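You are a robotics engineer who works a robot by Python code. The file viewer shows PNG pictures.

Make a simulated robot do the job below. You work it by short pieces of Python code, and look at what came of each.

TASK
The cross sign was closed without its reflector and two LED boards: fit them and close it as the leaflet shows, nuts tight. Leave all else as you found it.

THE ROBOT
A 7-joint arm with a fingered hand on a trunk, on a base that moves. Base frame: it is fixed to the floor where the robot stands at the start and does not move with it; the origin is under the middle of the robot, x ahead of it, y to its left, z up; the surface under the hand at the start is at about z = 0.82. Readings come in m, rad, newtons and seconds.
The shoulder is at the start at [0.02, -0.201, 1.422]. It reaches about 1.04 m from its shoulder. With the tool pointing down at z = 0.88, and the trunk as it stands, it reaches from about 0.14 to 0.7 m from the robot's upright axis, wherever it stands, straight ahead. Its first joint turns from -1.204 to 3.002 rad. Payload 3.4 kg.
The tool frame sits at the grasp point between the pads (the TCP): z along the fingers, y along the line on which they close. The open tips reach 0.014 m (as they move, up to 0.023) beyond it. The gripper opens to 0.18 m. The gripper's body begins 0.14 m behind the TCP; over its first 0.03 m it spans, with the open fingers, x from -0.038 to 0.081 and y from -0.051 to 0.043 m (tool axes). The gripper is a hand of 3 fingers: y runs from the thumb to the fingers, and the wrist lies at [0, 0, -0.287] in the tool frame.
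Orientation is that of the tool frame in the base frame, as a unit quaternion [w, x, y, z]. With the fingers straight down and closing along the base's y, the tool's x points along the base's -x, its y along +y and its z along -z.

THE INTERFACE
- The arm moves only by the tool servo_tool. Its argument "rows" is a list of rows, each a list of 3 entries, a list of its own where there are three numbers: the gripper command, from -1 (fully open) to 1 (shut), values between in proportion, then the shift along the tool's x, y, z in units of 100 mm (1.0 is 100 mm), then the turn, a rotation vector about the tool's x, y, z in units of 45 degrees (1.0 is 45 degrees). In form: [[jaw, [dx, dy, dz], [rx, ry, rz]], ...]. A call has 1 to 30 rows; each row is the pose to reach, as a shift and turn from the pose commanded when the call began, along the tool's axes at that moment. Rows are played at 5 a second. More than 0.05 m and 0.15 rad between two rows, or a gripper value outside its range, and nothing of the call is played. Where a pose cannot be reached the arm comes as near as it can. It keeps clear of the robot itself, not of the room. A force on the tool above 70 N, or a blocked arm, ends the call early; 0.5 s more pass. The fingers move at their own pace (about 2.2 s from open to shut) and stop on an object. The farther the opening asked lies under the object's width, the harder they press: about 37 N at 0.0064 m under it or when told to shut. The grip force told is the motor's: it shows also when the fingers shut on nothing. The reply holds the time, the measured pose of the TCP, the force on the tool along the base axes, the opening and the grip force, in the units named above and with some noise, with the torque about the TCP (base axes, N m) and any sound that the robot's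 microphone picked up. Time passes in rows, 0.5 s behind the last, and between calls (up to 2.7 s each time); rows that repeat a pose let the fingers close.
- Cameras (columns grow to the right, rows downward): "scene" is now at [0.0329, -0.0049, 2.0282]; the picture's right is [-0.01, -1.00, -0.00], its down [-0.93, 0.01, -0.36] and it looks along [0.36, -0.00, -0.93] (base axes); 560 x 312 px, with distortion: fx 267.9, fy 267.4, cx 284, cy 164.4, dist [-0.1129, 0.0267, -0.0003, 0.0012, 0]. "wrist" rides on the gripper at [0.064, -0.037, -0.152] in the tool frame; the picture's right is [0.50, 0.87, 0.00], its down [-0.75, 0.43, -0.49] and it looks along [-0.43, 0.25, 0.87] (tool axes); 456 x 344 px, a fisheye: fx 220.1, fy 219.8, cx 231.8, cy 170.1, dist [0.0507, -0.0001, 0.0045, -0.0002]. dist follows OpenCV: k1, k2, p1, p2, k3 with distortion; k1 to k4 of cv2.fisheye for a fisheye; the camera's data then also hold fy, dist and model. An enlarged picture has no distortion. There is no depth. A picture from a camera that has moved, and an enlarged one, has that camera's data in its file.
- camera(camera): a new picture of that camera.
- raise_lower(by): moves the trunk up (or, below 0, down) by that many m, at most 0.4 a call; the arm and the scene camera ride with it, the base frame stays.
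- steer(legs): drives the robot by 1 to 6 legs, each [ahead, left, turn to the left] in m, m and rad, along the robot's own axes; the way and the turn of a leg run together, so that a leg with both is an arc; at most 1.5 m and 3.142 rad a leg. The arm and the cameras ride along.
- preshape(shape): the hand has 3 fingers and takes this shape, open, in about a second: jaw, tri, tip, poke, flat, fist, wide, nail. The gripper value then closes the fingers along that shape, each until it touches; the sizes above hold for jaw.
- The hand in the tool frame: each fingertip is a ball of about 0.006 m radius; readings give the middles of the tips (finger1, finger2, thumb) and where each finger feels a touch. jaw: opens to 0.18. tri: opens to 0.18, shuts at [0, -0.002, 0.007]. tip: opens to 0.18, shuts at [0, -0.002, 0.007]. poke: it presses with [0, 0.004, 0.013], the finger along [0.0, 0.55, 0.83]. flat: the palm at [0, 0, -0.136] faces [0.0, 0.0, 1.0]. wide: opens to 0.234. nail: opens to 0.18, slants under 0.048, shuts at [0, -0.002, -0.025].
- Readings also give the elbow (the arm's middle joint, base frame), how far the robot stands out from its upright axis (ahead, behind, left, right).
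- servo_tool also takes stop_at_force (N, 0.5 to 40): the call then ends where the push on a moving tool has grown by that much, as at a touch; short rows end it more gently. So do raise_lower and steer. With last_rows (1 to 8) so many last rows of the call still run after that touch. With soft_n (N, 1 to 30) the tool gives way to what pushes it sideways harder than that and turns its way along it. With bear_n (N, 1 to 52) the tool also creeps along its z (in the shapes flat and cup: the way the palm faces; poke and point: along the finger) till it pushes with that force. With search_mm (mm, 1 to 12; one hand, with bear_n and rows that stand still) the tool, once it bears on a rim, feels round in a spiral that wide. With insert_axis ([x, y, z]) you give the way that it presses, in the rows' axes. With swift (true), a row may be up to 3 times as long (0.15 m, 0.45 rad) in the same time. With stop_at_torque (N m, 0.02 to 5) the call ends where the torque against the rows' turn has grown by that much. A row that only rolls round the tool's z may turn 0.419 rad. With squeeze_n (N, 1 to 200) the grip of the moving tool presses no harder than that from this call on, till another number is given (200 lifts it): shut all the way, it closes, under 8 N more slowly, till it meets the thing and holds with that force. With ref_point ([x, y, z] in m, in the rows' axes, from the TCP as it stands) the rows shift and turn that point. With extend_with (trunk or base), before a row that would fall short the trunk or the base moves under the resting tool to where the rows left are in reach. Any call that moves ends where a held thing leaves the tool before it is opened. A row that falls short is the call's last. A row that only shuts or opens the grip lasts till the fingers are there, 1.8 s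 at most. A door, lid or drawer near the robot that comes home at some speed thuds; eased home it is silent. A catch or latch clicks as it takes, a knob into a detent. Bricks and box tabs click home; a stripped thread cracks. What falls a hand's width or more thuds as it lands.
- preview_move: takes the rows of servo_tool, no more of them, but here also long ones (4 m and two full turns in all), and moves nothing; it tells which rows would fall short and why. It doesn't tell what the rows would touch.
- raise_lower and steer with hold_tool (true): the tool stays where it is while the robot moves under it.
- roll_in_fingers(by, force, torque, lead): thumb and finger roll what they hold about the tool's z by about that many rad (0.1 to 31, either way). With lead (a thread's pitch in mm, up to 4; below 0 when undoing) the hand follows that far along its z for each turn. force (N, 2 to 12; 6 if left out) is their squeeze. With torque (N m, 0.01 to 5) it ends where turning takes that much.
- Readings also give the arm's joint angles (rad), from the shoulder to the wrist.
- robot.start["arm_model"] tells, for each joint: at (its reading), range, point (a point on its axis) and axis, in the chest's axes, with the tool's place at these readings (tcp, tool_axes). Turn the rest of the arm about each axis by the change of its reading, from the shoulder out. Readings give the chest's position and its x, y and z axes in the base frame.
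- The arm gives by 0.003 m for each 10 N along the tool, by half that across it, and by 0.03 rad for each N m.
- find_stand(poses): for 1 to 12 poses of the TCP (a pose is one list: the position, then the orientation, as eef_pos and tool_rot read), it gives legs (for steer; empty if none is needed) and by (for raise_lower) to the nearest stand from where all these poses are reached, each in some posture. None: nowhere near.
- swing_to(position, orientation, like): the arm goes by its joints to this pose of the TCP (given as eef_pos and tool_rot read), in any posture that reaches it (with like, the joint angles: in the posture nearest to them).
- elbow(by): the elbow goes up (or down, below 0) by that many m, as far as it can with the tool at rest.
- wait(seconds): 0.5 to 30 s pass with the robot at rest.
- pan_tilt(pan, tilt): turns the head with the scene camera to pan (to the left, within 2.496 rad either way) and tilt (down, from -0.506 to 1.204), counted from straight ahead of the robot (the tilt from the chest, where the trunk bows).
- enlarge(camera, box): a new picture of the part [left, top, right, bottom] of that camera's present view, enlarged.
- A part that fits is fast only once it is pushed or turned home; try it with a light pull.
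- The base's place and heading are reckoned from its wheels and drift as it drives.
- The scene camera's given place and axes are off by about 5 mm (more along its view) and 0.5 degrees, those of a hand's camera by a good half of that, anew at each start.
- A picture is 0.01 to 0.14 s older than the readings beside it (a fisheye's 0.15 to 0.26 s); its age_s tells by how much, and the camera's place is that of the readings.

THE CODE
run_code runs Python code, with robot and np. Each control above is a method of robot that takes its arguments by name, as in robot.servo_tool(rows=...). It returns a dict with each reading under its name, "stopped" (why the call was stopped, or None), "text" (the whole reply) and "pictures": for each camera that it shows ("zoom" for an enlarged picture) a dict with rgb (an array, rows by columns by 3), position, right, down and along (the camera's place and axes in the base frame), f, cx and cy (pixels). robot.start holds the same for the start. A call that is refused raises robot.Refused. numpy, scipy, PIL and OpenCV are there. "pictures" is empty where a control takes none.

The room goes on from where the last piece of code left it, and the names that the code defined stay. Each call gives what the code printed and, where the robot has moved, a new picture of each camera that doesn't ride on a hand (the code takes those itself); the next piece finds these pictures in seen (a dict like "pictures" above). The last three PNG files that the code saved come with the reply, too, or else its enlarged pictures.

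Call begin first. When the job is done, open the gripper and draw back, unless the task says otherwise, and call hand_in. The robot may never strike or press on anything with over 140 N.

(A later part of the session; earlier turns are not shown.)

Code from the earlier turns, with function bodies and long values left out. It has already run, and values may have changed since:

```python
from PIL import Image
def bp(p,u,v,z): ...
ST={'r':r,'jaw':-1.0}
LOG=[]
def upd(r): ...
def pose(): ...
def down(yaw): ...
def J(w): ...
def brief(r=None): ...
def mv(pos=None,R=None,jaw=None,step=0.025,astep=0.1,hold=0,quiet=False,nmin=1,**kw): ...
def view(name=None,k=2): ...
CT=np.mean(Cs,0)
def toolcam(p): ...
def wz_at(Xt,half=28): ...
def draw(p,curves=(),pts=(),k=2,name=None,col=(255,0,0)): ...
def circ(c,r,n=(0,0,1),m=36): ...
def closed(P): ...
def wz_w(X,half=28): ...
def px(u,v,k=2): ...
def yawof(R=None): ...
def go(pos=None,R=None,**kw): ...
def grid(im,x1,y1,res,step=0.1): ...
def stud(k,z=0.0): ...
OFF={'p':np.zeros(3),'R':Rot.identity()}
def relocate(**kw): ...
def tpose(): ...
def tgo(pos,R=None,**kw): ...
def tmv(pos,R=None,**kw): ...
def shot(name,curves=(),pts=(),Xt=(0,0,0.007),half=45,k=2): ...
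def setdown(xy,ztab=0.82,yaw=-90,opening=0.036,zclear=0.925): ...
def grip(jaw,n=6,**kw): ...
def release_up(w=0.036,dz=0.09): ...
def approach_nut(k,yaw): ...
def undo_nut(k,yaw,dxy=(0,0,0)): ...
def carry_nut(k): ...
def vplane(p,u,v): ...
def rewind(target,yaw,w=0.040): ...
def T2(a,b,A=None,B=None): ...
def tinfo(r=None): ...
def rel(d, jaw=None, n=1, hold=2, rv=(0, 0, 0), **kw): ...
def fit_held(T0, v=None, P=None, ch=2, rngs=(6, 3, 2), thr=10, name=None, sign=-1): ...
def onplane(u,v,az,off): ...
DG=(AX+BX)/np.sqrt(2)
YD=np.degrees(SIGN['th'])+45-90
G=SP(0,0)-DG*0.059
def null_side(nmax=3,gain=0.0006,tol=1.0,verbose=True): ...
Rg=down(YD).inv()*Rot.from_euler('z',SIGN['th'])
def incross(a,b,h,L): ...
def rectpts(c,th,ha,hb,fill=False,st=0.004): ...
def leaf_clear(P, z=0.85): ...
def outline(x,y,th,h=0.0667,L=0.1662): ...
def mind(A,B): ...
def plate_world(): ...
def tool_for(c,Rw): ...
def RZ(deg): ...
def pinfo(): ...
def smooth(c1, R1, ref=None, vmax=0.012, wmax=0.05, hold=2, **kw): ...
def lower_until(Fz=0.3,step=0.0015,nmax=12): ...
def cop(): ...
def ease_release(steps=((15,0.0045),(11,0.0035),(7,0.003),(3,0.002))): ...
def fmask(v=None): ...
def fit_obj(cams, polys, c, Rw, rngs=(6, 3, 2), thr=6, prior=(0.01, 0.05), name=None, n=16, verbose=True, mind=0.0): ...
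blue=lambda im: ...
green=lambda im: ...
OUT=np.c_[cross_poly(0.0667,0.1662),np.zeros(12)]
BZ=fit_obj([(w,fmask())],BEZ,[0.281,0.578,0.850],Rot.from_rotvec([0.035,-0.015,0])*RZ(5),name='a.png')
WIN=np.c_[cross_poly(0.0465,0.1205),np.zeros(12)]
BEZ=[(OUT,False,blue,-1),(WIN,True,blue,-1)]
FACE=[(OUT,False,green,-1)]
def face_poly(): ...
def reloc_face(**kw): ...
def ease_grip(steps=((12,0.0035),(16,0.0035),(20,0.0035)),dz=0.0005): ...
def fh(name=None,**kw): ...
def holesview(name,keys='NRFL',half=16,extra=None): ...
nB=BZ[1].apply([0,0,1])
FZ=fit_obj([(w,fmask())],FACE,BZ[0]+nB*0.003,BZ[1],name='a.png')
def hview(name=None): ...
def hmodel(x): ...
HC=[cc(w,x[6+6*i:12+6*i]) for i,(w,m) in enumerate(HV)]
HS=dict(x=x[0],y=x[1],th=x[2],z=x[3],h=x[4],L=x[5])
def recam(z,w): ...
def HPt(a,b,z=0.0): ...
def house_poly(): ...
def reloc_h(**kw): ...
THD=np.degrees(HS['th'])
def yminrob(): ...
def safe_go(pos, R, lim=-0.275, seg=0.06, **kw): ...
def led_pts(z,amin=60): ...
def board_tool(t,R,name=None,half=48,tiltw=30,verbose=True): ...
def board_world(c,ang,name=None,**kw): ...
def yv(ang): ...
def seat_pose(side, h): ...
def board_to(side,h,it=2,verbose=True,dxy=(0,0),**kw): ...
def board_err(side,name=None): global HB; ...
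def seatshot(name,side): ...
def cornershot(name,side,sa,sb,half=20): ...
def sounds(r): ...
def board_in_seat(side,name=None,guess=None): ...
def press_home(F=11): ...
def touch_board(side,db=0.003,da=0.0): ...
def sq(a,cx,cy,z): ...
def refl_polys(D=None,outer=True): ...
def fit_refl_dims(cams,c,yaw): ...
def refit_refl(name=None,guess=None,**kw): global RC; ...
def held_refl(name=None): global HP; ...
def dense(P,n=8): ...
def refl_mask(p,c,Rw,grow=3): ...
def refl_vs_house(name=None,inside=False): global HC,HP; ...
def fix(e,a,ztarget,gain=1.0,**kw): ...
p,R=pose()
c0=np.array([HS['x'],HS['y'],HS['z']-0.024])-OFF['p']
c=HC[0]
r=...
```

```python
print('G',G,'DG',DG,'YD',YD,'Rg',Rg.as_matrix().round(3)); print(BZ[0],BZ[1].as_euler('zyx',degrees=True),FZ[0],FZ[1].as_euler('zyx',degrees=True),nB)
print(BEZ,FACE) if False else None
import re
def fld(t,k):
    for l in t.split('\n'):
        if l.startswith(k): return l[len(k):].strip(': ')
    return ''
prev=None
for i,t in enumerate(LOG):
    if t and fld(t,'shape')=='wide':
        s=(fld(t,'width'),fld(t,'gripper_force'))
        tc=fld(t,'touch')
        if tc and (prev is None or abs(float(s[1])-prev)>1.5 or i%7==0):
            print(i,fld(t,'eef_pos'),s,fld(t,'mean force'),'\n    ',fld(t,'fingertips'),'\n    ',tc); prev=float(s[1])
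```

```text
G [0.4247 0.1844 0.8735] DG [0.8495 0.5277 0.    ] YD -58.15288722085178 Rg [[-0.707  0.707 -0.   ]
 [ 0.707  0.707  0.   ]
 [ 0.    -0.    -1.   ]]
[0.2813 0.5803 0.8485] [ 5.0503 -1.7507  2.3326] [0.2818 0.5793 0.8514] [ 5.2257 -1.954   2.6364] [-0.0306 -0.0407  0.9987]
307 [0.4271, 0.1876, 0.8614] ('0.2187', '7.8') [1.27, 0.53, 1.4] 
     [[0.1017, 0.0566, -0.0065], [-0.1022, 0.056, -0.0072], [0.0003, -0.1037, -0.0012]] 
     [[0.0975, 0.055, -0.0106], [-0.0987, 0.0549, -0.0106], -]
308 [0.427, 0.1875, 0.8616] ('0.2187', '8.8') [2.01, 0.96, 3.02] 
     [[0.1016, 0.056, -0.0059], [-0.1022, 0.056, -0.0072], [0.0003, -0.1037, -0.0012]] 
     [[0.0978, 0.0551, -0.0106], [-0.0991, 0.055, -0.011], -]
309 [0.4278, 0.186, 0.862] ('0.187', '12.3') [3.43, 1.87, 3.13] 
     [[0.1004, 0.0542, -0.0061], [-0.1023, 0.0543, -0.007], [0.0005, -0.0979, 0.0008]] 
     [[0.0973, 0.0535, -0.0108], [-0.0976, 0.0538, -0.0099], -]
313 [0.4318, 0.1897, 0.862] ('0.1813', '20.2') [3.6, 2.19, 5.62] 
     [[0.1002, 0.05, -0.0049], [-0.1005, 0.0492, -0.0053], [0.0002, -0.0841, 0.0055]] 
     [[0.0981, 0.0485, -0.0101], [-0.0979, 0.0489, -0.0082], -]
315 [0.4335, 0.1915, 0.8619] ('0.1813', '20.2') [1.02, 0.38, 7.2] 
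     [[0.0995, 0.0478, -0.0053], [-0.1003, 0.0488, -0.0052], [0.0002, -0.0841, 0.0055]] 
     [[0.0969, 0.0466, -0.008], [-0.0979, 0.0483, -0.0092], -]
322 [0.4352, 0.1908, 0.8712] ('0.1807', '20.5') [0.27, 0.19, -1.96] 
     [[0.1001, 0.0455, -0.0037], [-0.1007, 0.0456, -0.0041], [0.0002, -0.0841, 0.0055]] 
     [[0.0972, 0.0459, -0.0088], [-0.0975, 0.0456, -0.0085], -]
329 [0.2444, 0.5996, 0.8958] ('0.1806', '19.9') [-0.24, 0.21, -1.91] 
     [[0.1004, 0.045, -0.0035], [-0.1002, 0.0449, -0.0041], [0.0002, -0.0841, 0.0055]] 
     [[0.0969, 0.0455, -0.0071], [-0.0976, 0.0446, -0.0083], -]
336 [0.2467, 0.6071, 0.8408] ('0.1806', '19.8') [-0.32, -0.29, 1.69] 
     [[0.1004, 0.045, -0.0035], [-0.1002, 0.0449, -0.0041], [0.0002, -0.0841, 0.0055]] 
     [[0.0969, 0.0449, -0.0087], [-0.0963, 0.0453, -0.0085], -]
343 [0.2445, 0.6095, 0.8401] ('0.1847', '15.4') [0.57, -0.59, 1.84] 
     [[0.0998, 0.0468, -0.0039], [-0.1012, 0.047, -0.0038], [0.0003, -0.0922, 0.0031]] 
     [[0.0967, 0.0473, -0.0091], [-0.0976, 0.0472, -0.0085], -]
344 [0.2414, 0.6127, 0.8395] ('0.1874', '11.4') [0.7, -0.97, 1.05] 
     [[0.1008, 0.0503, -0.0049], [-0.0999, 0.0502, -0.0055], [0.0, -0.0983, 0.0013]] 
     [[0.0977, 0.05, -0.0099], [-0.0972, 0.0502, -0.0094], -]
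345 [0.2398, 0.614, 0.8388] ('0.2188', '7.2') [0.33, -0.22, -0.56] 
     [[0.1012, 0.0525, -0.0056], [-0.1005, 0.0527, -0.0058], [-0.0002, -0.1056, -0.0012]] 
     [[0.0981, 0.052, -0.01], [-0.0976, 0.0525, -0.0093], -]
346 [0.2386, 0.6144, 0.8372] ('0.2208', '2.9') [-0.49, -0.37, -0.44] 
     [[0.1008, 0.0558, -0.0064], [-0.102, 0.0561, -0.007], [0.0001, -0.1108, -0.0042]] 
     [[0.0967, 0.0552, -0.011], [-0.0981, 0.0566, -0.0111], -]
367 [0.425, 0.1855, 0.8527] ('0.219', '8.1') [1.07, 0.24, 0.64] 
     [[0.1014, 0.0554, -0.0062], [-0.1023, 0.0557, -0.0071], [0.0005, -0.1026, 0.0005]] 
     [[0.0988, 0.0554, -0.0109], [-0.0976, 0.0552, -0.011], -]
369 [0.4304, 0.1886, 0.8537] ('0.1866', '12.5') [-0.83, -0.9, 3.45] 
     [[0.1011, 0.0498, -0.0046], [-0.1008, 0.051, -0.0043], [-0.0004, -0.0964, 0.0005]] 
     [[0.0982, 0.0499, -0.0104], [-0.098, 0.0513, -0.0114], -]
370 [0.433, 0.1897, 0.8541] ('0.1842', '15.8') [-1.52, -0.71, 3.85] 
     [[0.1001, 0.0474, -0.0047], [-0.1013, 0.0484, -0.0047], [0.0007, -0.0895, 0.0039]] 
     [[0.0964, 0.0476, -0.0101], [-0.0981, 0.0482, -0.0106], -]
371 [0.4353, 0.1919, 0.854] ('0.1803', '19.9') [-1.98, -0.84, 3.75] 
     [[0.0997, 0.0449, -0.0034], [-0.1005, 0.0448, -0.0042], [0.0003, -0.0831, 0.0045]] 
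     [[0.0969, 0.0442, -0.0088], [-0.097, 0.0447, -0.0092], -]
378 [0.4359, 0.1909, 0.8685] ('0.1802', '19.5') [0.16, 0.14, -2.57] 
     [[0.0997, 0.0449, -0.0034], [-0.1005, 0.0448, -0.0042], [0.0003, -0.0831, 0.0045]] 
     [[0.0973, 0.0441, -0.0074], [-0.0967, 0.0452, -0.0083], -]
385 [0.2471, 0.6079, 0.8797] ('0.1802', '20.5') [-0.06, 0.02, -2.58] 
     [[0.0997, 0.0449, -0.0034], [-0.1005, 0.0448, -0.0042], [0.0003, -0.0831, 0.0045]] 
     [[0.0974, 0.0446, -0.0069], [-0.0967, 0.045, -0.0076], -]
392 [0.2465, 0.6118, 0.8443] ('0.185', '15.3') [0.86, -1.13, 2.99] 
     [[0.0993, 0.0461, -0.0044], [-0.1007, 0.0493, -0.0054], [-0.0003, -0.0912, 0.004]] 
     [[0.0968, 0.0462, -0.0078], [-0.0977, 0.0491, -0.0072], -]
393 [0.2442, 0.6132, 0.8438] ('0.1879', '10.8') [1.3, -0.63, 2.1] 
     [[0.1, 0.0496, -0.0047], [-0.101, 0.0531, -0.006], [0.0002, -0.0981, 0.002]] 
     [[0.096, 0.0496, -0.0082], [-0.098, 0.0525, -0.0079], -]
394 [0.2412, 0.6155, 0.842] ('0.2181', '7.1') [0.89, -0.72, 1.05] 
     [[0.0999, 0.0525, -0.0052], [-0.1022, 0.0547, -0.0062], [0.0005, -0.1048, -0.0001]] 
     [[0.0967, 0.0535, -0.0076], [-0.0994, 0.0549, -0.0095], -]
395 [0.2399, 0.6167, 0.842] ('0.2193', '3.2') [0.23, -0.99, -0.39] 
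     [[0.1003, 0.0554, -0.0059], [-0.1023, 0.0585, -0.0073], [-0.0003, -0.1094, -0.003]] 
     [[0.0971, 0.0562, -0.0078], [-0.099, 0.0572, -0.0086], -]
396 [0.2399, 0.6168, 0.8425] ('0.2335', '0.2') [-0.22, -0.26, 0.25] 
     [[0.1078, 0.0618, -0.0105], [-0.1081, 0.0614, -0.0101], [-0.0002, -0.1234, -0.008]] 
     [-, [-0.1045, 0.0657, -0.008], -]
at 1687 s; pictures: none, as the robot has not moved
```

```python
p,R=pose(); go([p[0],p[1],0.95],R,quiet=True,it=0)
r=upd(robot.preshape(shape='wide')); ST['jaw']=-1.0
go([0.33,0.42,0.95],down(-120),quiet=True,it=0); brief()
v1=hview('a.png')
go([0.245,0.60,0.92],down(-130),quiet=True,it=0); brief()
v2=hview('b.png')
print(FACE.shape if hasattr(FACE,'shape') else type(FACE), type(BEZ), type(OUT), type(WIN))
try: print([ (q[0][:2],q[1:]) for q in FACE],[ (q[0][:2],q[1:]) for q in BEZ])
except Exception as e: print(e)
```

```text
t 1691.6 pos [0.33   0.4192 0.9486] ypr [-119.7   -0.    -0.3] F [-0.2, 0.7, 1.1] T [0.0, 0.04, 0.01] w 0.2338 gf 0.0 stop None
   q [0.829, 0.469, -1.412, 2.217, 0.916, -1.794, 2.131] elbow [0.2511, 0.0731, 1.1781] out [0.481, 0.276, 0.269, 0.418]
   > joints allow a turn about the tool's z of: [1.047, -5.585]
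t 1694.6 pos [0.2442 0.6003 0.9212] ypr [-130.1    0.3    0.4] F [0.0, -0.1, -0.3] T [-0.03, -0.01, 0.02] w 0.2338 gf 0.1 stop None
   q [0.773, 0.021, -1.592, 1.972, 0.806, -1.819, 2.548] elbow [0.2559, 0.2364, 1.1448] out [0.403, 0.275, 0.282, 0.269]
   > joints allow a turn about the tool's z of: [0.698, -6.109]
<class 'list'> <class 'list'> <class 'numpy.ndarray'> <class 'numpy.ndarray'>
[(array([[ 0.1662, -0.0667,  0.    ],
       [ 0.1662,  0.0667,  0.    ]]), (False, <function <lambda> at 0x7f0037896c00>, -1))] [(array([[ 0.1662, -0.0667,  0.    ],
       [ 0.1662,  0.0667,  0.    ]]), (False, <function <lambda> at 0x7f0037897ba0>, -1)), (array([[ 0.1205, -0.0465,  0.    ],
       [ 0.1205,  0.0465,  0.    ]]), (True, <function <lambda> at 0x7f0037897ba0>, -1))]
at 1695 s; pictures: scene, a.png, b.png
```

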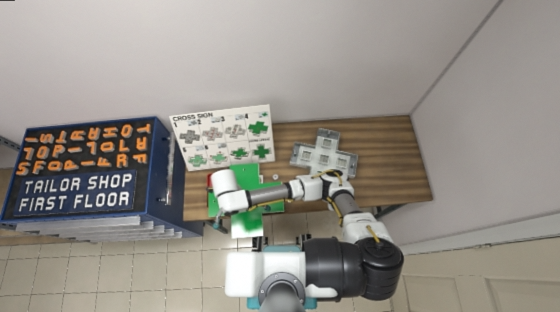

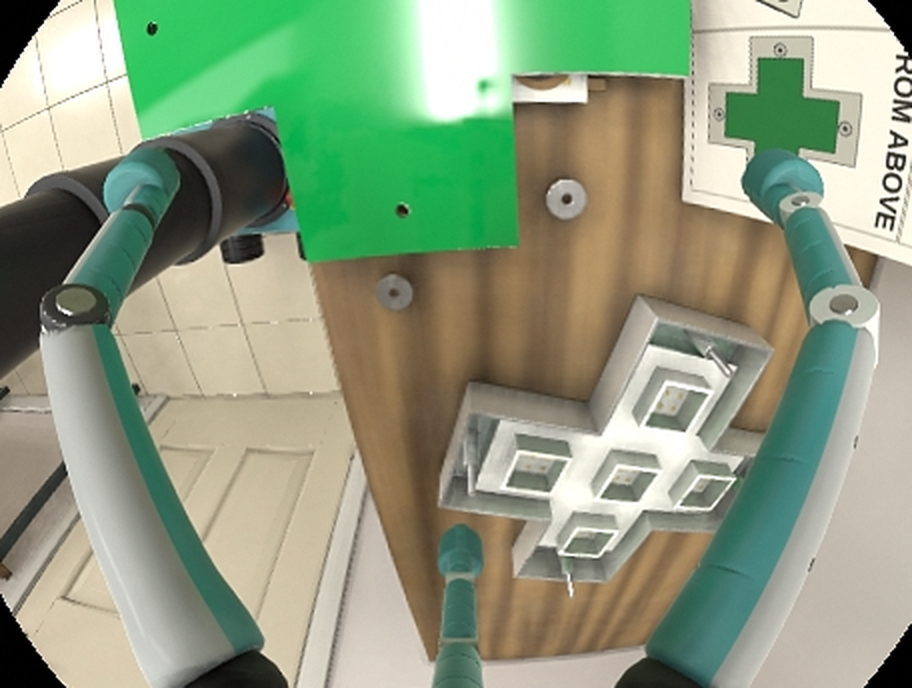

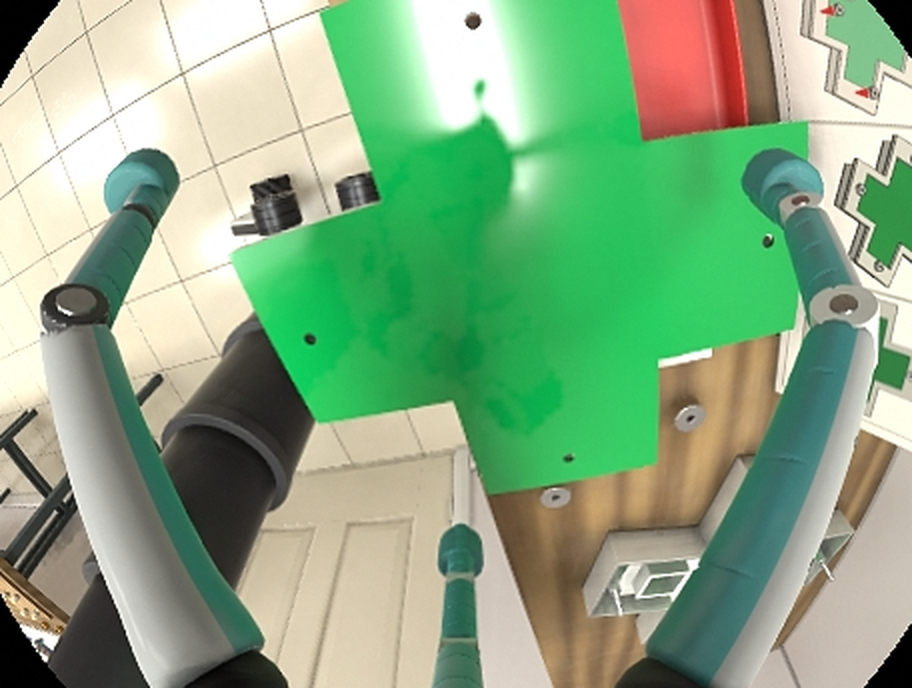

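```python
def refit_face(name=None,guess=None,rngs=(6,3,2),**kw):
    global FC
    v=hview(); g=guess or FC; FC=fit_obj([v],FACE,g[0],g[1],name=name,thr=6,rngs=rngs,**kw)
    p,R=pose(); print('   in tool',R.inv().apply(FC[0]-p),'rel rot (tool axes)',np.degrees((R.inv()*FC[1]*Rg.inv()).as_rotvec()).round(2)); return v
def grip_pose(c,Rw,d,y=0.0595,x=0.0):
    Rt=Rw*Rg.inv(); return np.array(c)-Rt.apply([x,y,-d]),Rt
FC=(FZ[0].copy(),FZ[1]*RZ(-90)); refit_face()
pt,Rt=grip_pose(*FC,-0.025); print(pt,yawof(Rt))
go(pt,Rt,quiet=True); refit_face('a.png'); brief()
z=wz_w([0.35,0.69,0.83],70); draw(z,name='b.png')
for u,v_ in((620,0),(640,138),(745,125)): print(bp(v2[0],*px(u,v_),0.84))
```

```text
fit n 118 inl 118 med 0.05 c [0.282  0.5792 0.8505] ypr [-85.17  -1.82   2.52]
   in tool [0.008  0.0429 0.0703] rel rot (tool axes) [-0.23  3.01  0.14]
[0.2358 0.6165 0.8758] -130.2119606210972
fit n 105 inl 104 med 0.05 c [0.2831 0.5793 0.8525] ypr [-85.22  -1.78   2.52]
   in tool [-0.0006  0.0622  0.023 ] rel rot (tool axes) [-0.17  0.22 -0.05]
t 1698.4 pos [0.2354 0.619  0.876 ] ypr [-130.3   -1.5    2.5] F [-0.3, 0.2, 0.0] T [-0.03, -0.01, -0.02] w 0.2338 gf 0.1 stop None
   q [0.728, 0.012, -1.682, 1.888, 0.691, -1.693, 2.546] elbow [0.2371, 0.2421, 1.1288] out [0.393, 0.275, 0.294, 0.269]
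   > mean force: [0.1, 0.17, -0.11]
[0.3457 0.7235 0.84  ]
[0.3482 0.6511 0.84  ]
[0.4131 0.6551 0.84  ]
at 1698 s; pictures: scene, a.png, b.png
```

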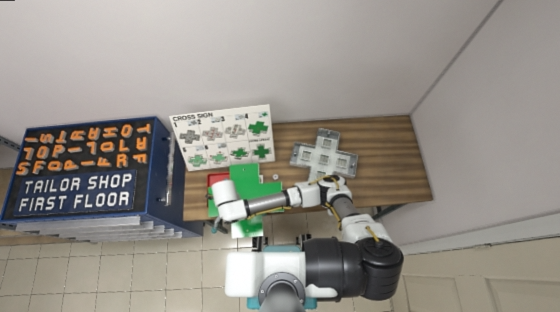

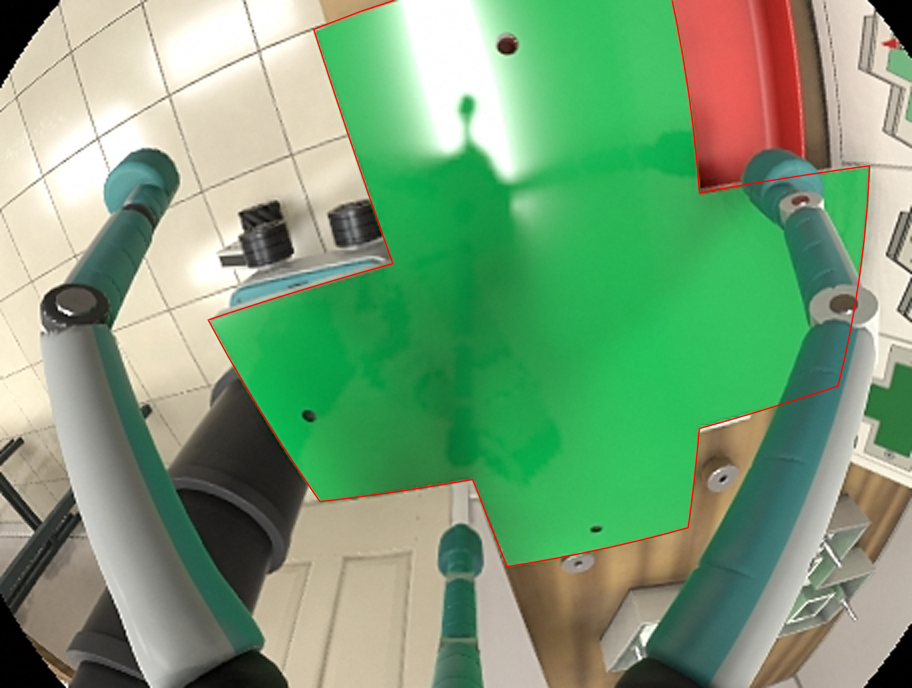

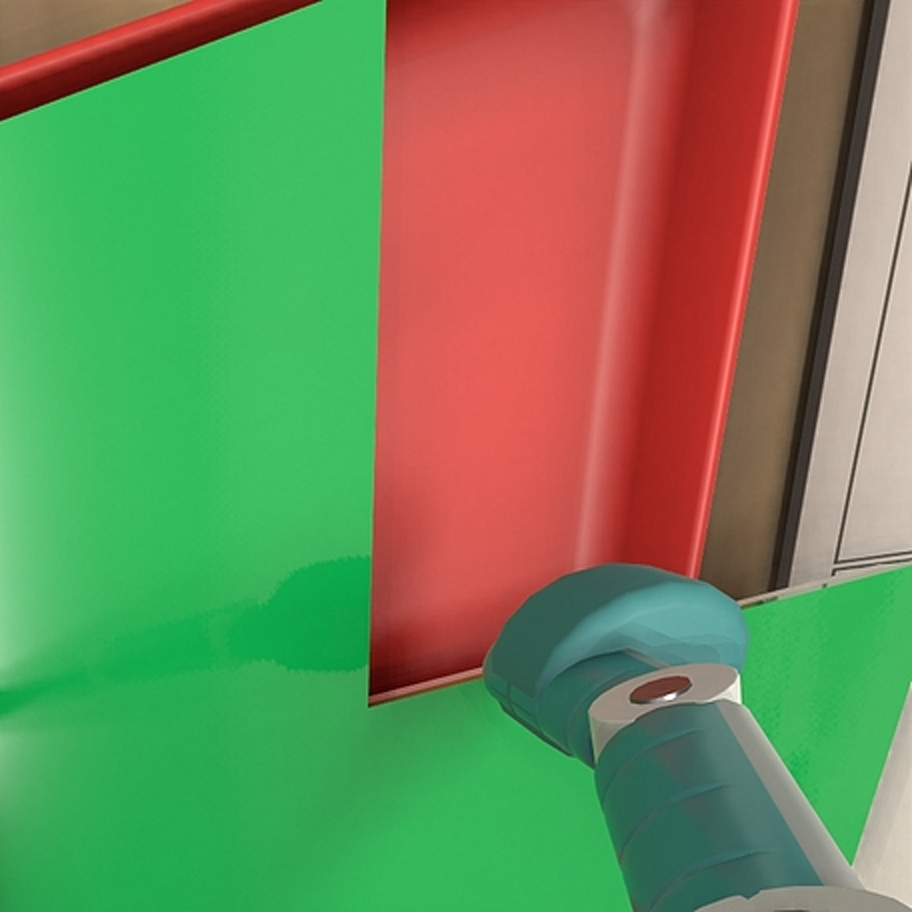

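```python
def servo_to_plate(refit,getc,d,y=0.059,it=3,tol=0.0007,F=3):
    for i in range(it):
        c,Rw=getc(); p,R=pose(); pt,Rt=grip_pose(c,Rw,d,y)
        dd=pt-p; rv=(Rt*R.inv()).as_rotvec()
        if np.abs(dd).max()<tol and np.abs(rv).max()<0.004: break
        r=rel(dd,rv=rv,n=max(1,int(np.linalg.norm(dd)/0.003)),hold=2,stop_at_force=F)
        if r['stopped']: brief(); refit(); return False
        refit()
    return True
ok=servo_to_plate(refit_face,lambda:FC,-0.003,it=1) and servo_to_plate(refit_face,lambda:FC,0.0082)
tinfo()
if ok:
    r=grip(-0.85,4,squeeze_n=8); tinfo(); refit_face('a.png')
```

```text
fit n 88 inl 88 med 0.03 c [0.2827 0.5791 0.8508] ypr [-85.14  -1.84   2.58]
   in tool [0.0004 0.0584 0.0037] rel rot (tool axes) [ 0.12 -0.06 -0.02]
fit n 87 inl 87 med 0.03 c [0.2829 0.5786 0.8511] ypr [-85.12  -1.84   2.56]
   in tool [-0.0003  0.0587 -0.0082] rel rot (tool axes) [ 0.1  -0.09 -0.04]
w 0.2338 gf 0.1 F [0.2, 0.1, 0.31] T [-0.01, -0.02, -0.01] 
  tips [[0.1066, 0.0617, -0.0099], [-0.1087, 0.0625, -0.01], [0.0006, -0.1244, -0.0091]] 
  touch None None
w 0.2188 gf 7.8 F [0.71, -0.81, 1.29] T [-0.09, -0.1, -0.01] 
  tips [[0.0992, 0.0545, -0.0046], [-0.1003, 0.055, -0.0067], [0.0, -0.1034, 0.0002]] 
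  touch [[0.0962, 0.0557, -0.0083], [-0.0985, 0.0555, -0.0082], None] None
fit n 84 inl 84 med 0.03 c [0.2811 0.5805 0.8513] ypr [-85.02  -1.78   2.44]
   in tool [-0.0005  0.0556 -0.0072] rel rot (tool axes) [ 0.27 -0.12 -0.14]
at 1705 s; pictures: scene, a.png
```

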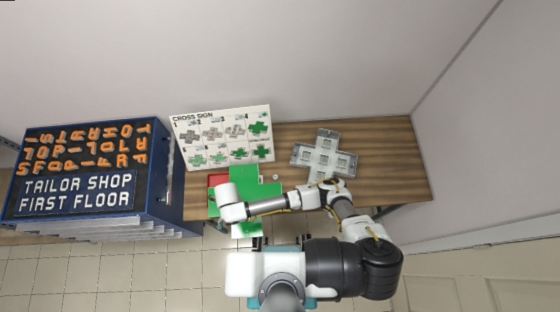

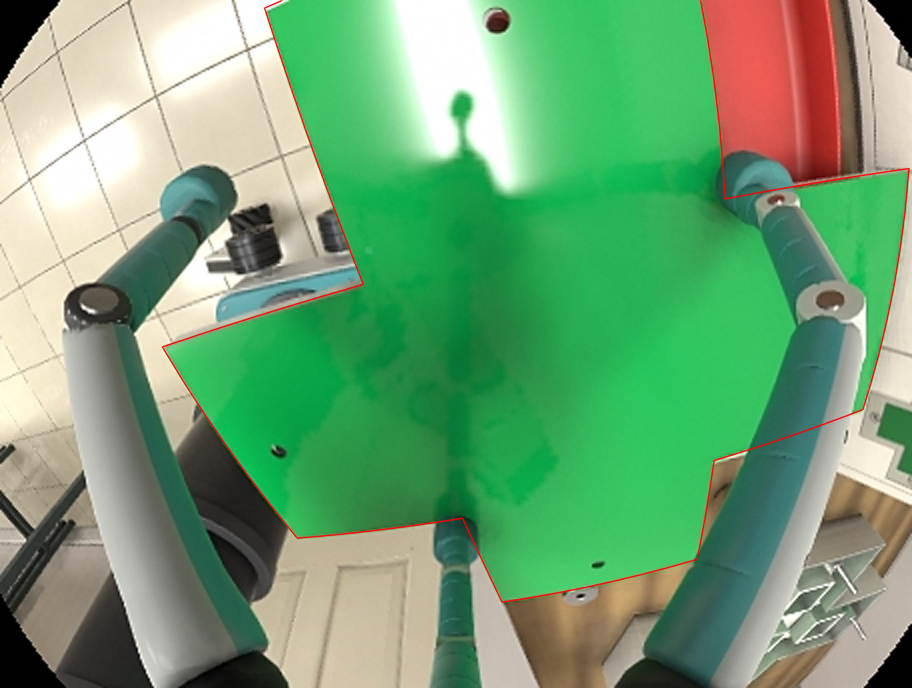

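```python
null_side(tol=0.8)
for i in range(5):
    r=rel([0,0,0.0013],n=1,hold=5); print(r['eef_pos'],r['mean force'],r['ft_torque'],r['touch'] if 'touch' in r else None,sounds(r))
    if r['stopped']: break
refit_face('a.png'); tinfo()
z=wz_w(FC[0]+FC[1].apply([-0.0667,-0.0667,0]),25); draw(z,name='b.png')
z=wz_w(FC[0]+FC[1].apply([-0.0667,0.12,0]),30); draw(z,name='c.png')
```

```text
w 0.2188 gf 8.0 F [-0.2, -0.66, 2.05] T [-0.06, -0.06, -0.06] 
  tips [[0.0985, 0.0539, -0.0054], [-0.101, 0.0549, -0.0067], [0.0, -0.1034, 0.0002]] 
  touch [[0.0956, 0.054, -0.0087], [-0.0979, 0.0548, -0.0082], None] None
   [0.2393, 0.6156, 0.8436]
[0.2396, 0.616, 0.8445] [0.24, -0.66, 1.05] [-0.01, -0.02, -0.05] [[0.0956, 0.0534, -0.0073], [-0.098, 0.0556, -0.0066], None] []
[0.2395, 0.6167, 0.8467] [-0.64, 0.02, -0.02] [-0.06, 0.03, -0.02] [[0.0972, 0.0601, -0.0054], [-0.0989, 0.0591, -0.0052], None] []
[0.2398, 0.6161, 0.847] [-1.04, -0.12, 0.83] [-0.11, 0.04, -0.1] [[0.0968, 0.058, -0.0066], [-0.0992, 0.0584, -0.0037], None] []
[0.2397, 0.615, 0.8476] [-0.65, -0.63, -0.55] [0.0, 0.08, -0.03] [[0.0964, 0.0596, -0.0049], [-0.098, 0.0592, -0.0039], None] []
[0.2398, 0.6161, 0.8491] [-0.3, -0.25, -0.76] [-0.09, 0.11, -0.01] [[0.0969, 0.0583, -0.0037], [-0.0983, 0.0588, -0.0022], None] []
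fit n 91 inl 91 med 0.04 c [0.2832 0.5785 0.8513] ypr [-86.02  -1.98   2.41]
   in tool [-0.0001  0.0575 -0.0018] rel rot (tool axes) [0.02 0.2  0.61]
w 0.2167 gf 0.1 F [-0.64, 0.13, 1.03] T [-0.2, 0.08, -0.09] 
  tips [[0.0978, 0.0566, -0.0053], [-0.0985, 0.0567, -0.0033], [0.0004, -0.1143, -0.0045]] 
  touch [[0.0959, 0.0585, -0.0043], [-0.0998, 0.0606, -0.0016], None] None
at 1715 s; pictures: scene, a.png, b.png, c.png
```

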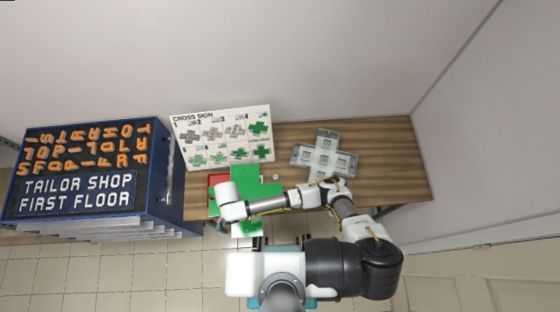

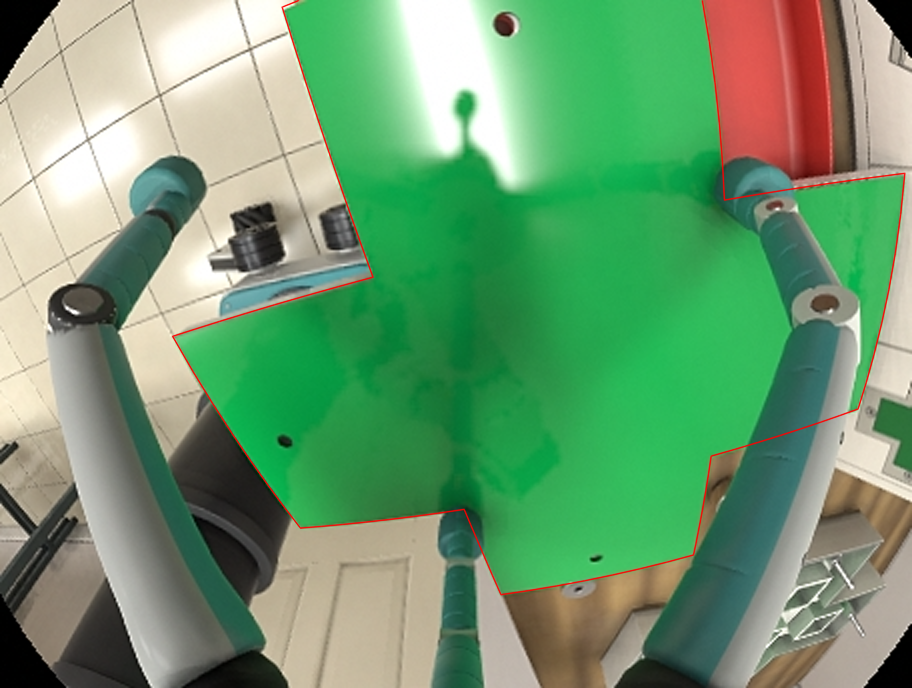

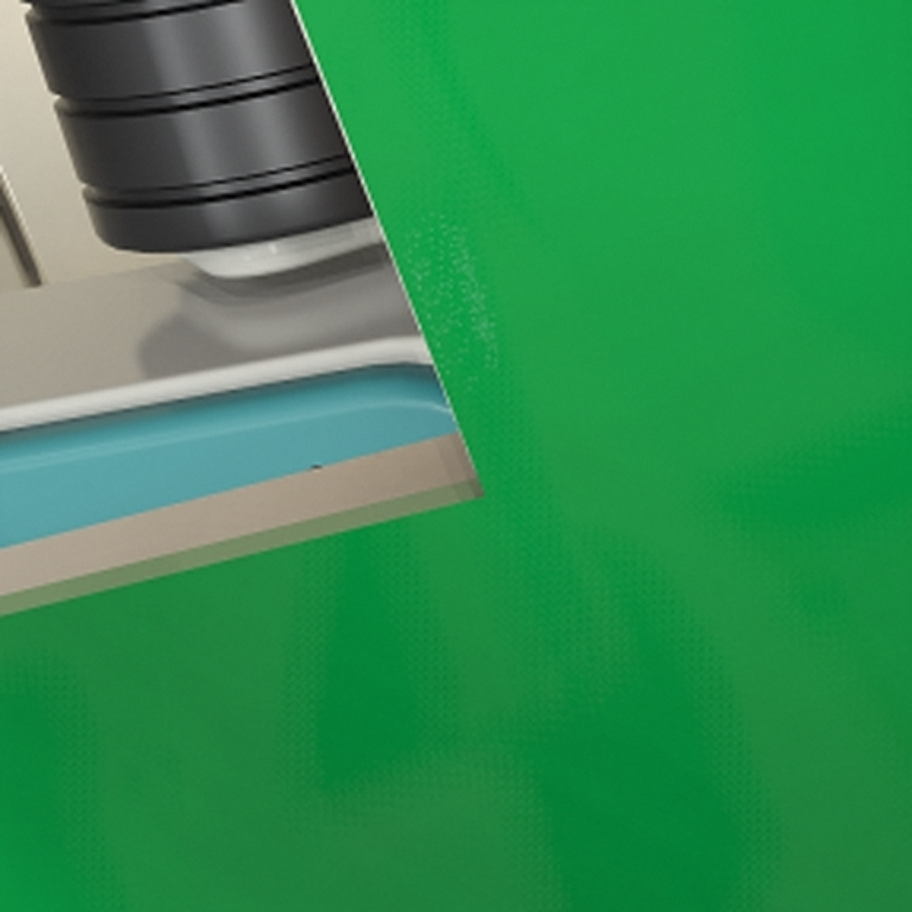

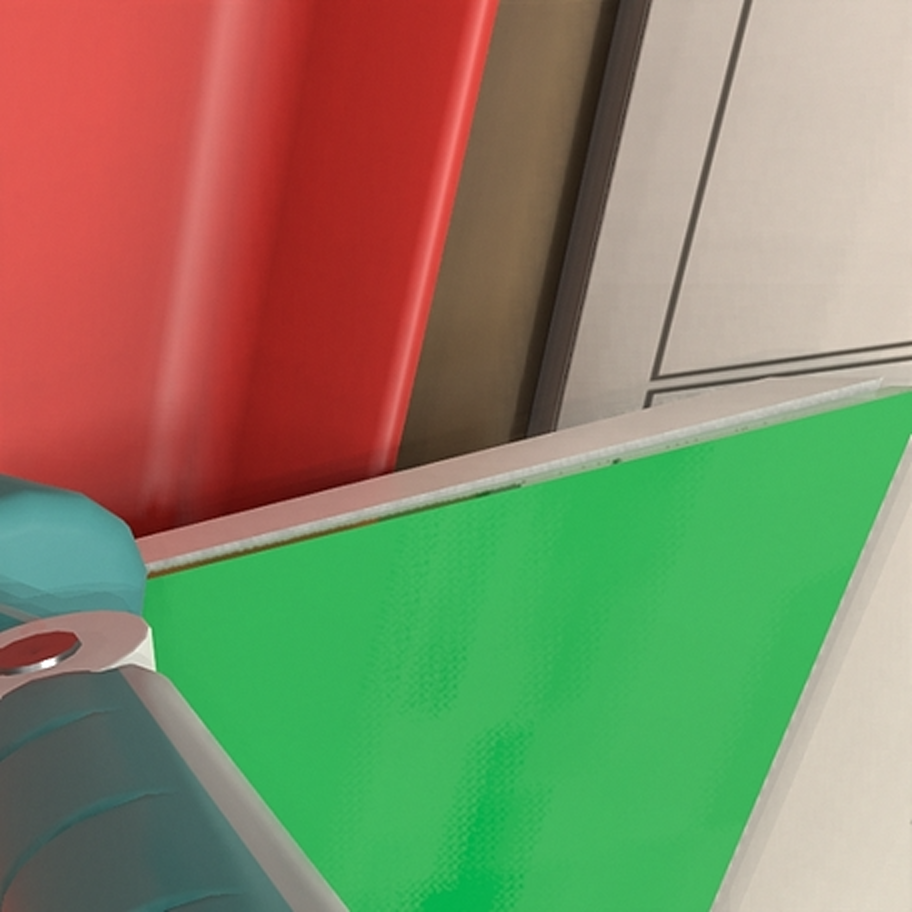

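```python
r=grip(-1,5,squeeze_n=12); refit_face()
ok=servo_to_plate(refit_face,lambda:FC,0.0092)
tinfo()
if ok:
    r=grip(-0.85,4,squeeze_n=8); tinfo()
    p,R=pose(); yv=R.apply([0,1,0])
    rel(yv*0.003,n=2,hold=3,jaw=-0.7); tinfo()
    rel(yv*0.0035,n=3,hold=4,squeeze_n=12,jaw=1.0); tinfo()
    null_side(tol=0.8); refit_face('a.png')
```

```text
fit n 88 inl 87 med 0.04 c [0.2838 0.5789 0.8513] ypr [-85.79  -1.93   2.46]
   in tool [ 0.0001  0.0576 -0.0022] rel rot (tool axes) [-0.04 -0.1   0.63]
fit n 88 inl 88 med 0.04 c [0.2831 0.5779 0.8519] ypr [-85.78  -1.97   2.41]
   in tool [-0.0001  0.059  -0.0091] rel rot (tool axes) [-0.09 -0.12  0.15]
w 0.2337 gf 0.1 F [-0.2, 0.0, -0.04] T [-0.02, -0.04, 0.0] 
  tips [[0.1078, 0.0623, -0.0098], [-0.1081, 0.0619, -0.0097], [0.0001, -0.1237, -0.0082]] 
  touch None None
w 0.2157 gf 0.0 F [-0.42, -0.29, 0.39] T [-0.07, 0.02, 0.0] 
  tips [[0.0997, 0.0578, -0.0054], [-0.099, 0.0583, -0.0053], [0.0008, -0.1139, -0.0055]] 
  touch [[0.0964, 0.0599, -0.0087], [-0.0979, 0.0585, -0.0094], None] None
w 0.1963 gf 0.1 F [-0.44, -0.15, 3.16] T [-0.28, -0.11, -0.02] 
  tips [[0.0979, 0.0547, -0.0011], [-0.0999, 0.0553, -0.0013], [-0.0004, -0.1058, 0.0021]] 
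  touch [[0.0941, 0.0543, -0.0081], [-0.097, 0.0553, -0.0083], None] None
w 0.1637 gf 0.0 F [-2.06, 0.03, 2.0] T [-0.08, -0.08, -0.09] 
  tips [[0.0986, 0.0544, -0.0007], [-0.098, 0.0534, -0.0005], [-0.0002, -0.0708, 0.0067]] 
  touch [[0.0963, 0.0537, -0.0088], [-0.0979, 0.0541, -0.0074], None] None
w 0.1387 gf 12.0 F [-0.5, -0.18, 1.23] T [-0.14, -0.16, 0.02] 
  tips [[0.0984, 0.0511, -0.0002], [-0.0978, 0.0511, -0.0001], [0.0, -0.0443, 0.006]] 
  touch [[0.0962, 0.051, -0.0091], [-0.0965, 0.0513, -0.0095], [-0.0004, -0.0443, 0.0007]] None
   [0.244, 0.6135, 0.8421]
fit n 69 inl 69 med 0.03 c [0.2823 0.5799 0.8513] ypr [-86.31  -1.57   2.47]
   in tool [ 0.0002  0.0511 -0.009 ] rel rot (tool axes) [ 0.52 -0.35  0.44]
at 1727 s; pictures: scene, a.png
```

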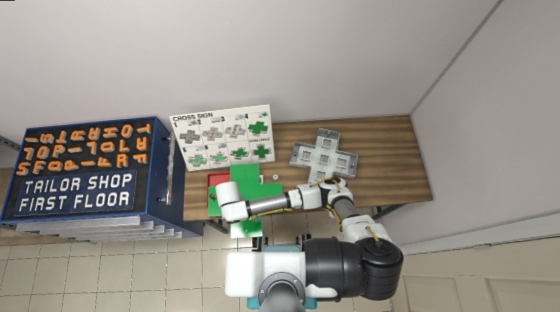

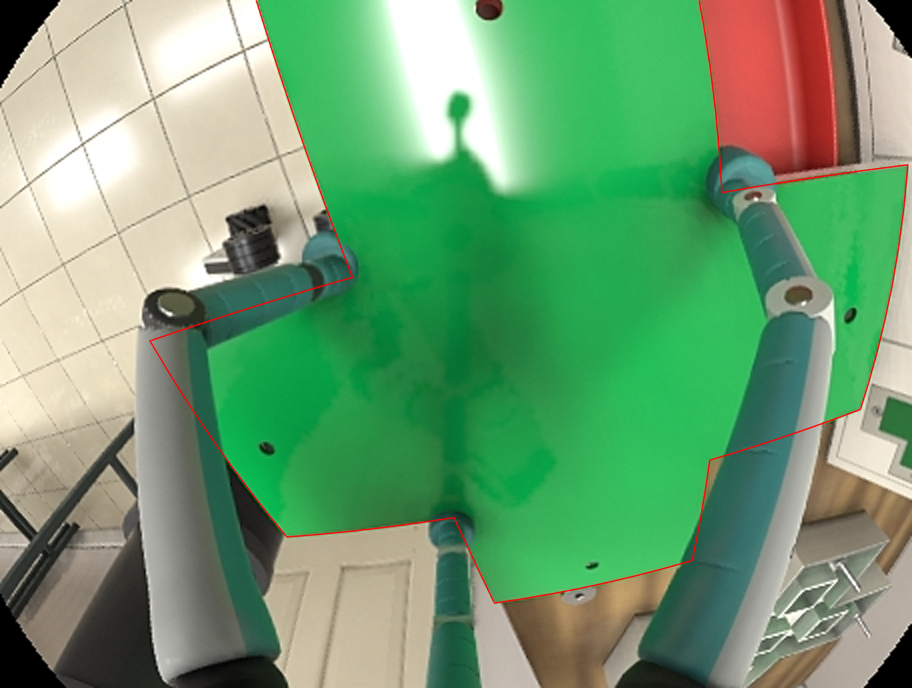

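```python
ims=[]
for t in ST['r']['fingertips']:
    z=toolcam(wz_at(t,30)); ims.append(draw(z,[circ(t,0.006,np.array(t)-CT)],[t],k=1))
Image.fromarray(np.hstack(ims)).save('a.png')
for t in LOG[-14:]:
    if t: print(fld(t,'clock'),fld(t,'eef_pos'),fld(t,'width'),fld(t,'gripper_force'),fld(t,'mean force'),sounds({'text':t}))
print()
for t in LOG[364:380]:
    if t: print(fld(t,'clock'),fld(t,'eef_pos'),fld(t,'width'),fld(t,'gripper_force'),fld(t,'mean force'),fld(t,'fingertips'),fld(t,'touch'),sounds({'text':t}))
```

```text
1710.2 [0.2395, 0.6167, 0.8467] 0.2176 0.1 [-0.64, 0.02, -0.02] []
1711.6 [0.2398, 0.6161, 0.847] 0.2178 0.0 [-1.04, -0.12, 0.83] []
1712.9 [0.2397, 0.615, 0.8476] 0.2168 0.0 [-0.65, -0.63, -0.55] []
1714.3 [0.2398, 0.6161, 0.8491] 0.2167 0.1 [-0.3, -0.25, -0.76] []
1715.0 [0.2396, 0.616, 0.8496] 0.2167 0.1 [-0.64, 0.13, 1.03] []
1716.6 [0.2398, 0.616, 0.8492] 0.2337 0.1 [-0.14, -0.15, 0.1] []
1717.1 [0.2398, 0.6161, 0.8492] 0.2337 0.1 [0.01, -0.22, 0.38] []
1718.2 [0.2388, 0.6167, 0.843] 0.2337 0.0 [-0.11, 0.22, -0.27] []
1718.7 [0.2387, 0.6168, 0.8429] 0.2337 0.1 [-0.2, 0.0, -0.04] []
1720.6 [0.2385, 0.6169, 0.843] 0.2157 0.0 [-0.42, -0.29, 0.39] []
1722.2 [0.2417, 0.6149, 0.8431] 0.1963 0.1 [-0.44, -0.15, 3.16] []
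1724.3 [0.2437, 0.6135, 0.8416] 0.1637 0.0 [-2.06, 0.03, 2.0] []
1726.1 [0.244, 0.6135, 0.8421] 0.1387 12.0 [-0.5, -0.18, 1.23] []
1726.7 [0.2439, 0.6136, 0.8422] 0.1372 12.0 [-0.47, -0.17, 0.29] []

1073.1 [0.4237, 0.1856, 0.8678] 0.2338 0.0 [-0.05, -0.04, -0.14] [[0.1076, 0.0637, -0.0101], [-0.107, 0.0616, -0.0103], [-0.0003, -0.1254, -0.0091]]  []
1075.1 [0.4249, 0.1848, 0.8527] 0.2338 0.1  [[0.1076, 0.0637, -0.0101], [-0.107, 0.0616, -0.0103], [-0.0003, -0.1254, -0.0091]]  []
1075.6 [0.4249, 0.1847, 0.8524] 0.2338 0.1 [-0.19, -0.08, 0.14] [[0.1076, 0.0637, -0.0101], [-0.107, 0.0616, -0.0103], [-0.0003, -0.1254, -0.0091]]  []
1077.1 [0.425, 0.1855, 0.8527] 0.219 8.1 [1.07, 0.24, 0.64] [[0.1014, 0.0554, -0.0062], [-0.1023, 0.0557, -0.0071], [0.0005, -0.1026, 0.0005]] [[0.0988, 0.0554, -0.0109], [-0.0976, 0.0552, -0.011], -] []
1078.2 [0.4272, 0.1878, 0.8544] 0.219 8.6 [0.87, 0.12, 2.96] [[0.1006, 0.0535, -0.0058], [-0.1021, 0.0545, -0.0064], [0.0005, -0.1026, 0.0005]] [[0.098, 0.0541, -0.0105], [-0.0988, 0.0531, -0.0118], -] []
1080.1 [0.4304, 0.1886, 0.8537] 0.1866 12.5 [-0.83, -0.9, 3.45] [[0.1011, 0.0498, -0.0046], [-0.1008, 0.051, -0.0043], [-0.0004, -0.0964, 0.0005]] [[0.0982, 0.0499, -0.0104], [-0.098, 0.0513, -0.0114], -] []
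1082.0 [0.433, 0.1897, 0.8541] 0.1842 15.8 [-1.52, -0.71, 3.85] [[0.1001, 0.0474, -0.0047], [-0.1013, 0.0484, -0.0047], [0.0007, -0.0895, 0.0039]] [[0.0964, 0.0476, -0.0101], [-0.0981, 0.0482, -0.0106], -] []
1083.9 [0.4353, 0.1919, 0.854] 0.1803 19.9 [-1.98, -0.84, 3.75] [[0.0997, 0.0449, -0.0034], [-0.1005, 0.0448, -0.0042], [0.0003, -0.0831, 0.0045]] [[0.0969, 0.0442, -0.0088], [-0.097, 0.0447, -0.0092], -] []
1085.2 [0.4352, 0.1918, 0.854] 0.1803 20.4 [-0.78, -0.34, 3.22] [[0.0997, 0.0449, -0.0034], [-0.1005, 0.0448, -0.0042], [0.0003, -0.0831, 0.0045]] [[0.0968, 0.0431, -0.0089], [-0.0966, 0.0456, -0.0091], -] []
1086.7 [0.4354, 0.1905, 0.8561] 0.1802 20.1 [0.18, 0.39, -0.07] [[0.0997, 0.0449, -0.0034], [-0.1005, 0.0448, -0.0042], [0.0003, -0.0831, 0.0045]] [[0.0969, 0.0445, -0.008], [-0.0973, 0.0452, -0.0095], -] []
1088.3 [0.4339, 0.1919, 0.8557] 0.1802 20.4 [0.29, -0.07, -2.13] [[0.0997, 0.0449, -0.0034], [-0.1005, 0.0448, -0.0042], [0.0003, -0.0831, 0.0045]] [[0.0972, 0.0444, -0.0083], [-0.0971, 0.045, -0.008], -] []
1089.8 [0.4356, 0.1916, 0.8597] 0.1802 20.1 [-0.05, -0.03, -2.67] [[0.0997, 0.0449, -0.0034], [-0.1005, 0.0448, -0.0042], [0.0003, -0.0831, 0.0045]] [[0.0967, 0.0435, -0.0084], [-0.0966, 0.0445, -0.008], -] []
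1091.3 [0.4348, 0.1911, 0.8603] 0.1802 20.1 [0.09, 0.38, -2.51] [[0.0997, 0.0449, -0.0034], [-0.1005, 0.0448, -0.0042], [0.0003, -0.0831, 0.0045]] [[0.0963, 0.0442, -0.0075], [-0.0973, 0.0463, -0.0081], -] []
1096.1 [0.4355, 0.192, 0.865] 0.1802 20.0 [0.07, -0.02, -2.62] [[0.0997, 0.0449, -0.0034], [-0.1005, 0.0448, -0.0042], [0.0003, -0.0831, 0.0045]] [[0.0969, 0.044, -0.0073], [-0.0965, 0.0452, -0.0078], -] []
1099.0 [0.4359, 0.1909, 0.8685] 0.1802 19.5 [0.16, 0.14, -2.57] [[0.0997, 0.0449, -0.0034], [-0.1005, 0.0448, -0.0042], [0.0003, -0.0831, 0.0045]] [[0.0973, 0.0441, -0.0074], [-0.0967, 0.0452, -0.0083], -] []
1102.3 [0.4358, 0.1914, 0.8759] 0.1802 20.3 [0.41, 0.35, -2.33] [[0.0997, 0.0449, -0.0034], [-0.1005, 0.0448, -0.0042], [0.0003, -0.0831, 0.0045]] [[0.097, 0.044, -0.0076], [-0.0968, 0.0449, -0.008], -] []
at 1727 s; pictures: a.png
```

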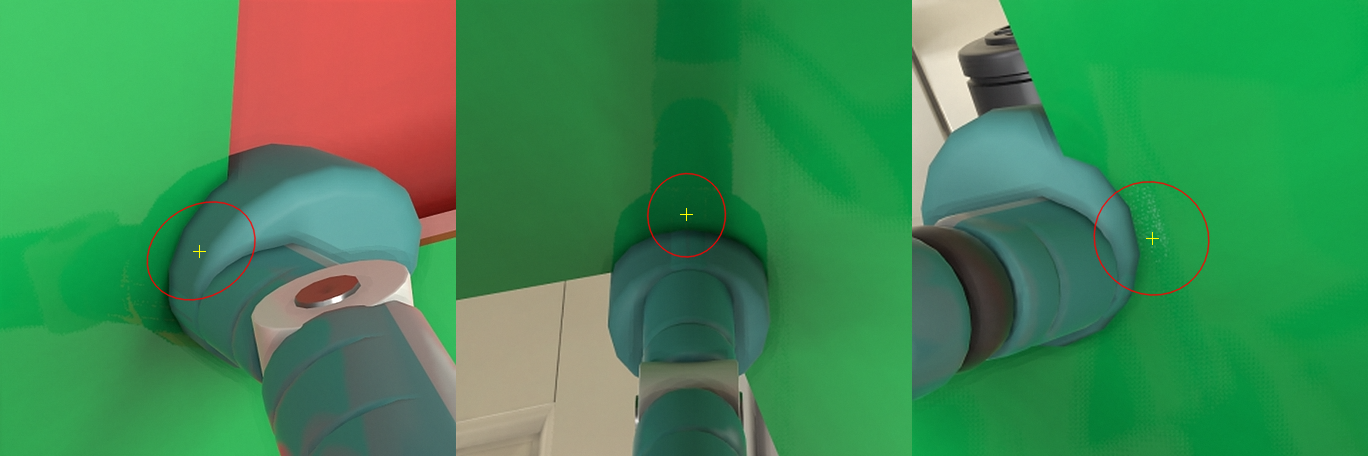

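```python
p,R=pose(); yv=R.apply([0,1,0])
rel(-yv*0.003,n=3,hold=3,squeeze_n=5); tinfo()
rel(-yv*0.002,n=3,hold=4,jaw=-0.6); tinfo()
rel(-yv*0.003,n=3,hold=4,jaw=-1.0); tinfo()
refit_face('a.png')
ims=[]
for a_,b_ in((-0.0667,-0.0667),(-0.0667,0.0667),(0.0667,0.0667),(0.0667,-0.0667)):
    z=wz_w(FC[0]+FC[1].apply([a_,b_,0]),20); ims.append(draw(z,k=1))
Image.fromarray(np.vstack([np.hstack(ims[:2]),np.hstack(ims[2:])])).save('b.png')
```

```text
w 0.1344 gf 4.9 F [0.2, -1.3, -0.03] T [0.02, -0.14, -0.08] 
  tips [[0.0992, 0.0513, 0.0004], [-0.0977, 0.0519, 0.0001], [-0.0003, -0.0421, 0.0073]] 
  touch [[0.0955, 0.0518, -0.0087], [-0.0962, 0.0521, -0.0093], [0.0003, -0.0434, 0.0008]] None
w 0.2077 gf 0.1 F [-0.33, -0.28, 0.65] T [-0.05, -0.01, -0.05] 
  tips [[0.1035, 0.0596, -0.0093], [-0.1064, 0.0617, -0.0099], [-0.0005, -0.0996, 0.0059]] 
  touch [[0.1, 0.0641, -0.0078], [-0.1038, 0.066, -0.0085], None] None
w 0.2338 gf 0.2 F [-0.09, 0.0, -0.37] T [-0.01, 0.02, -0.04] 
  tips [[0.1081, 0.062, -0.0097], [-0.1081, 0.0624, -0.0098], [0.0, -0.125, -0.0093]] 
  touch None None
fit n 86 inl 86 med 0.04 c [0.2829 0.5782 0.8502] ypr [-86.32  -1.72   2.47]
   in tool [ 0.0003  0.0609 -0.009 ] rel rot (tool axes) [ 0.11 -0.13  0.43]
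at 1738 s; pictures: scene, a.png, b.png
```

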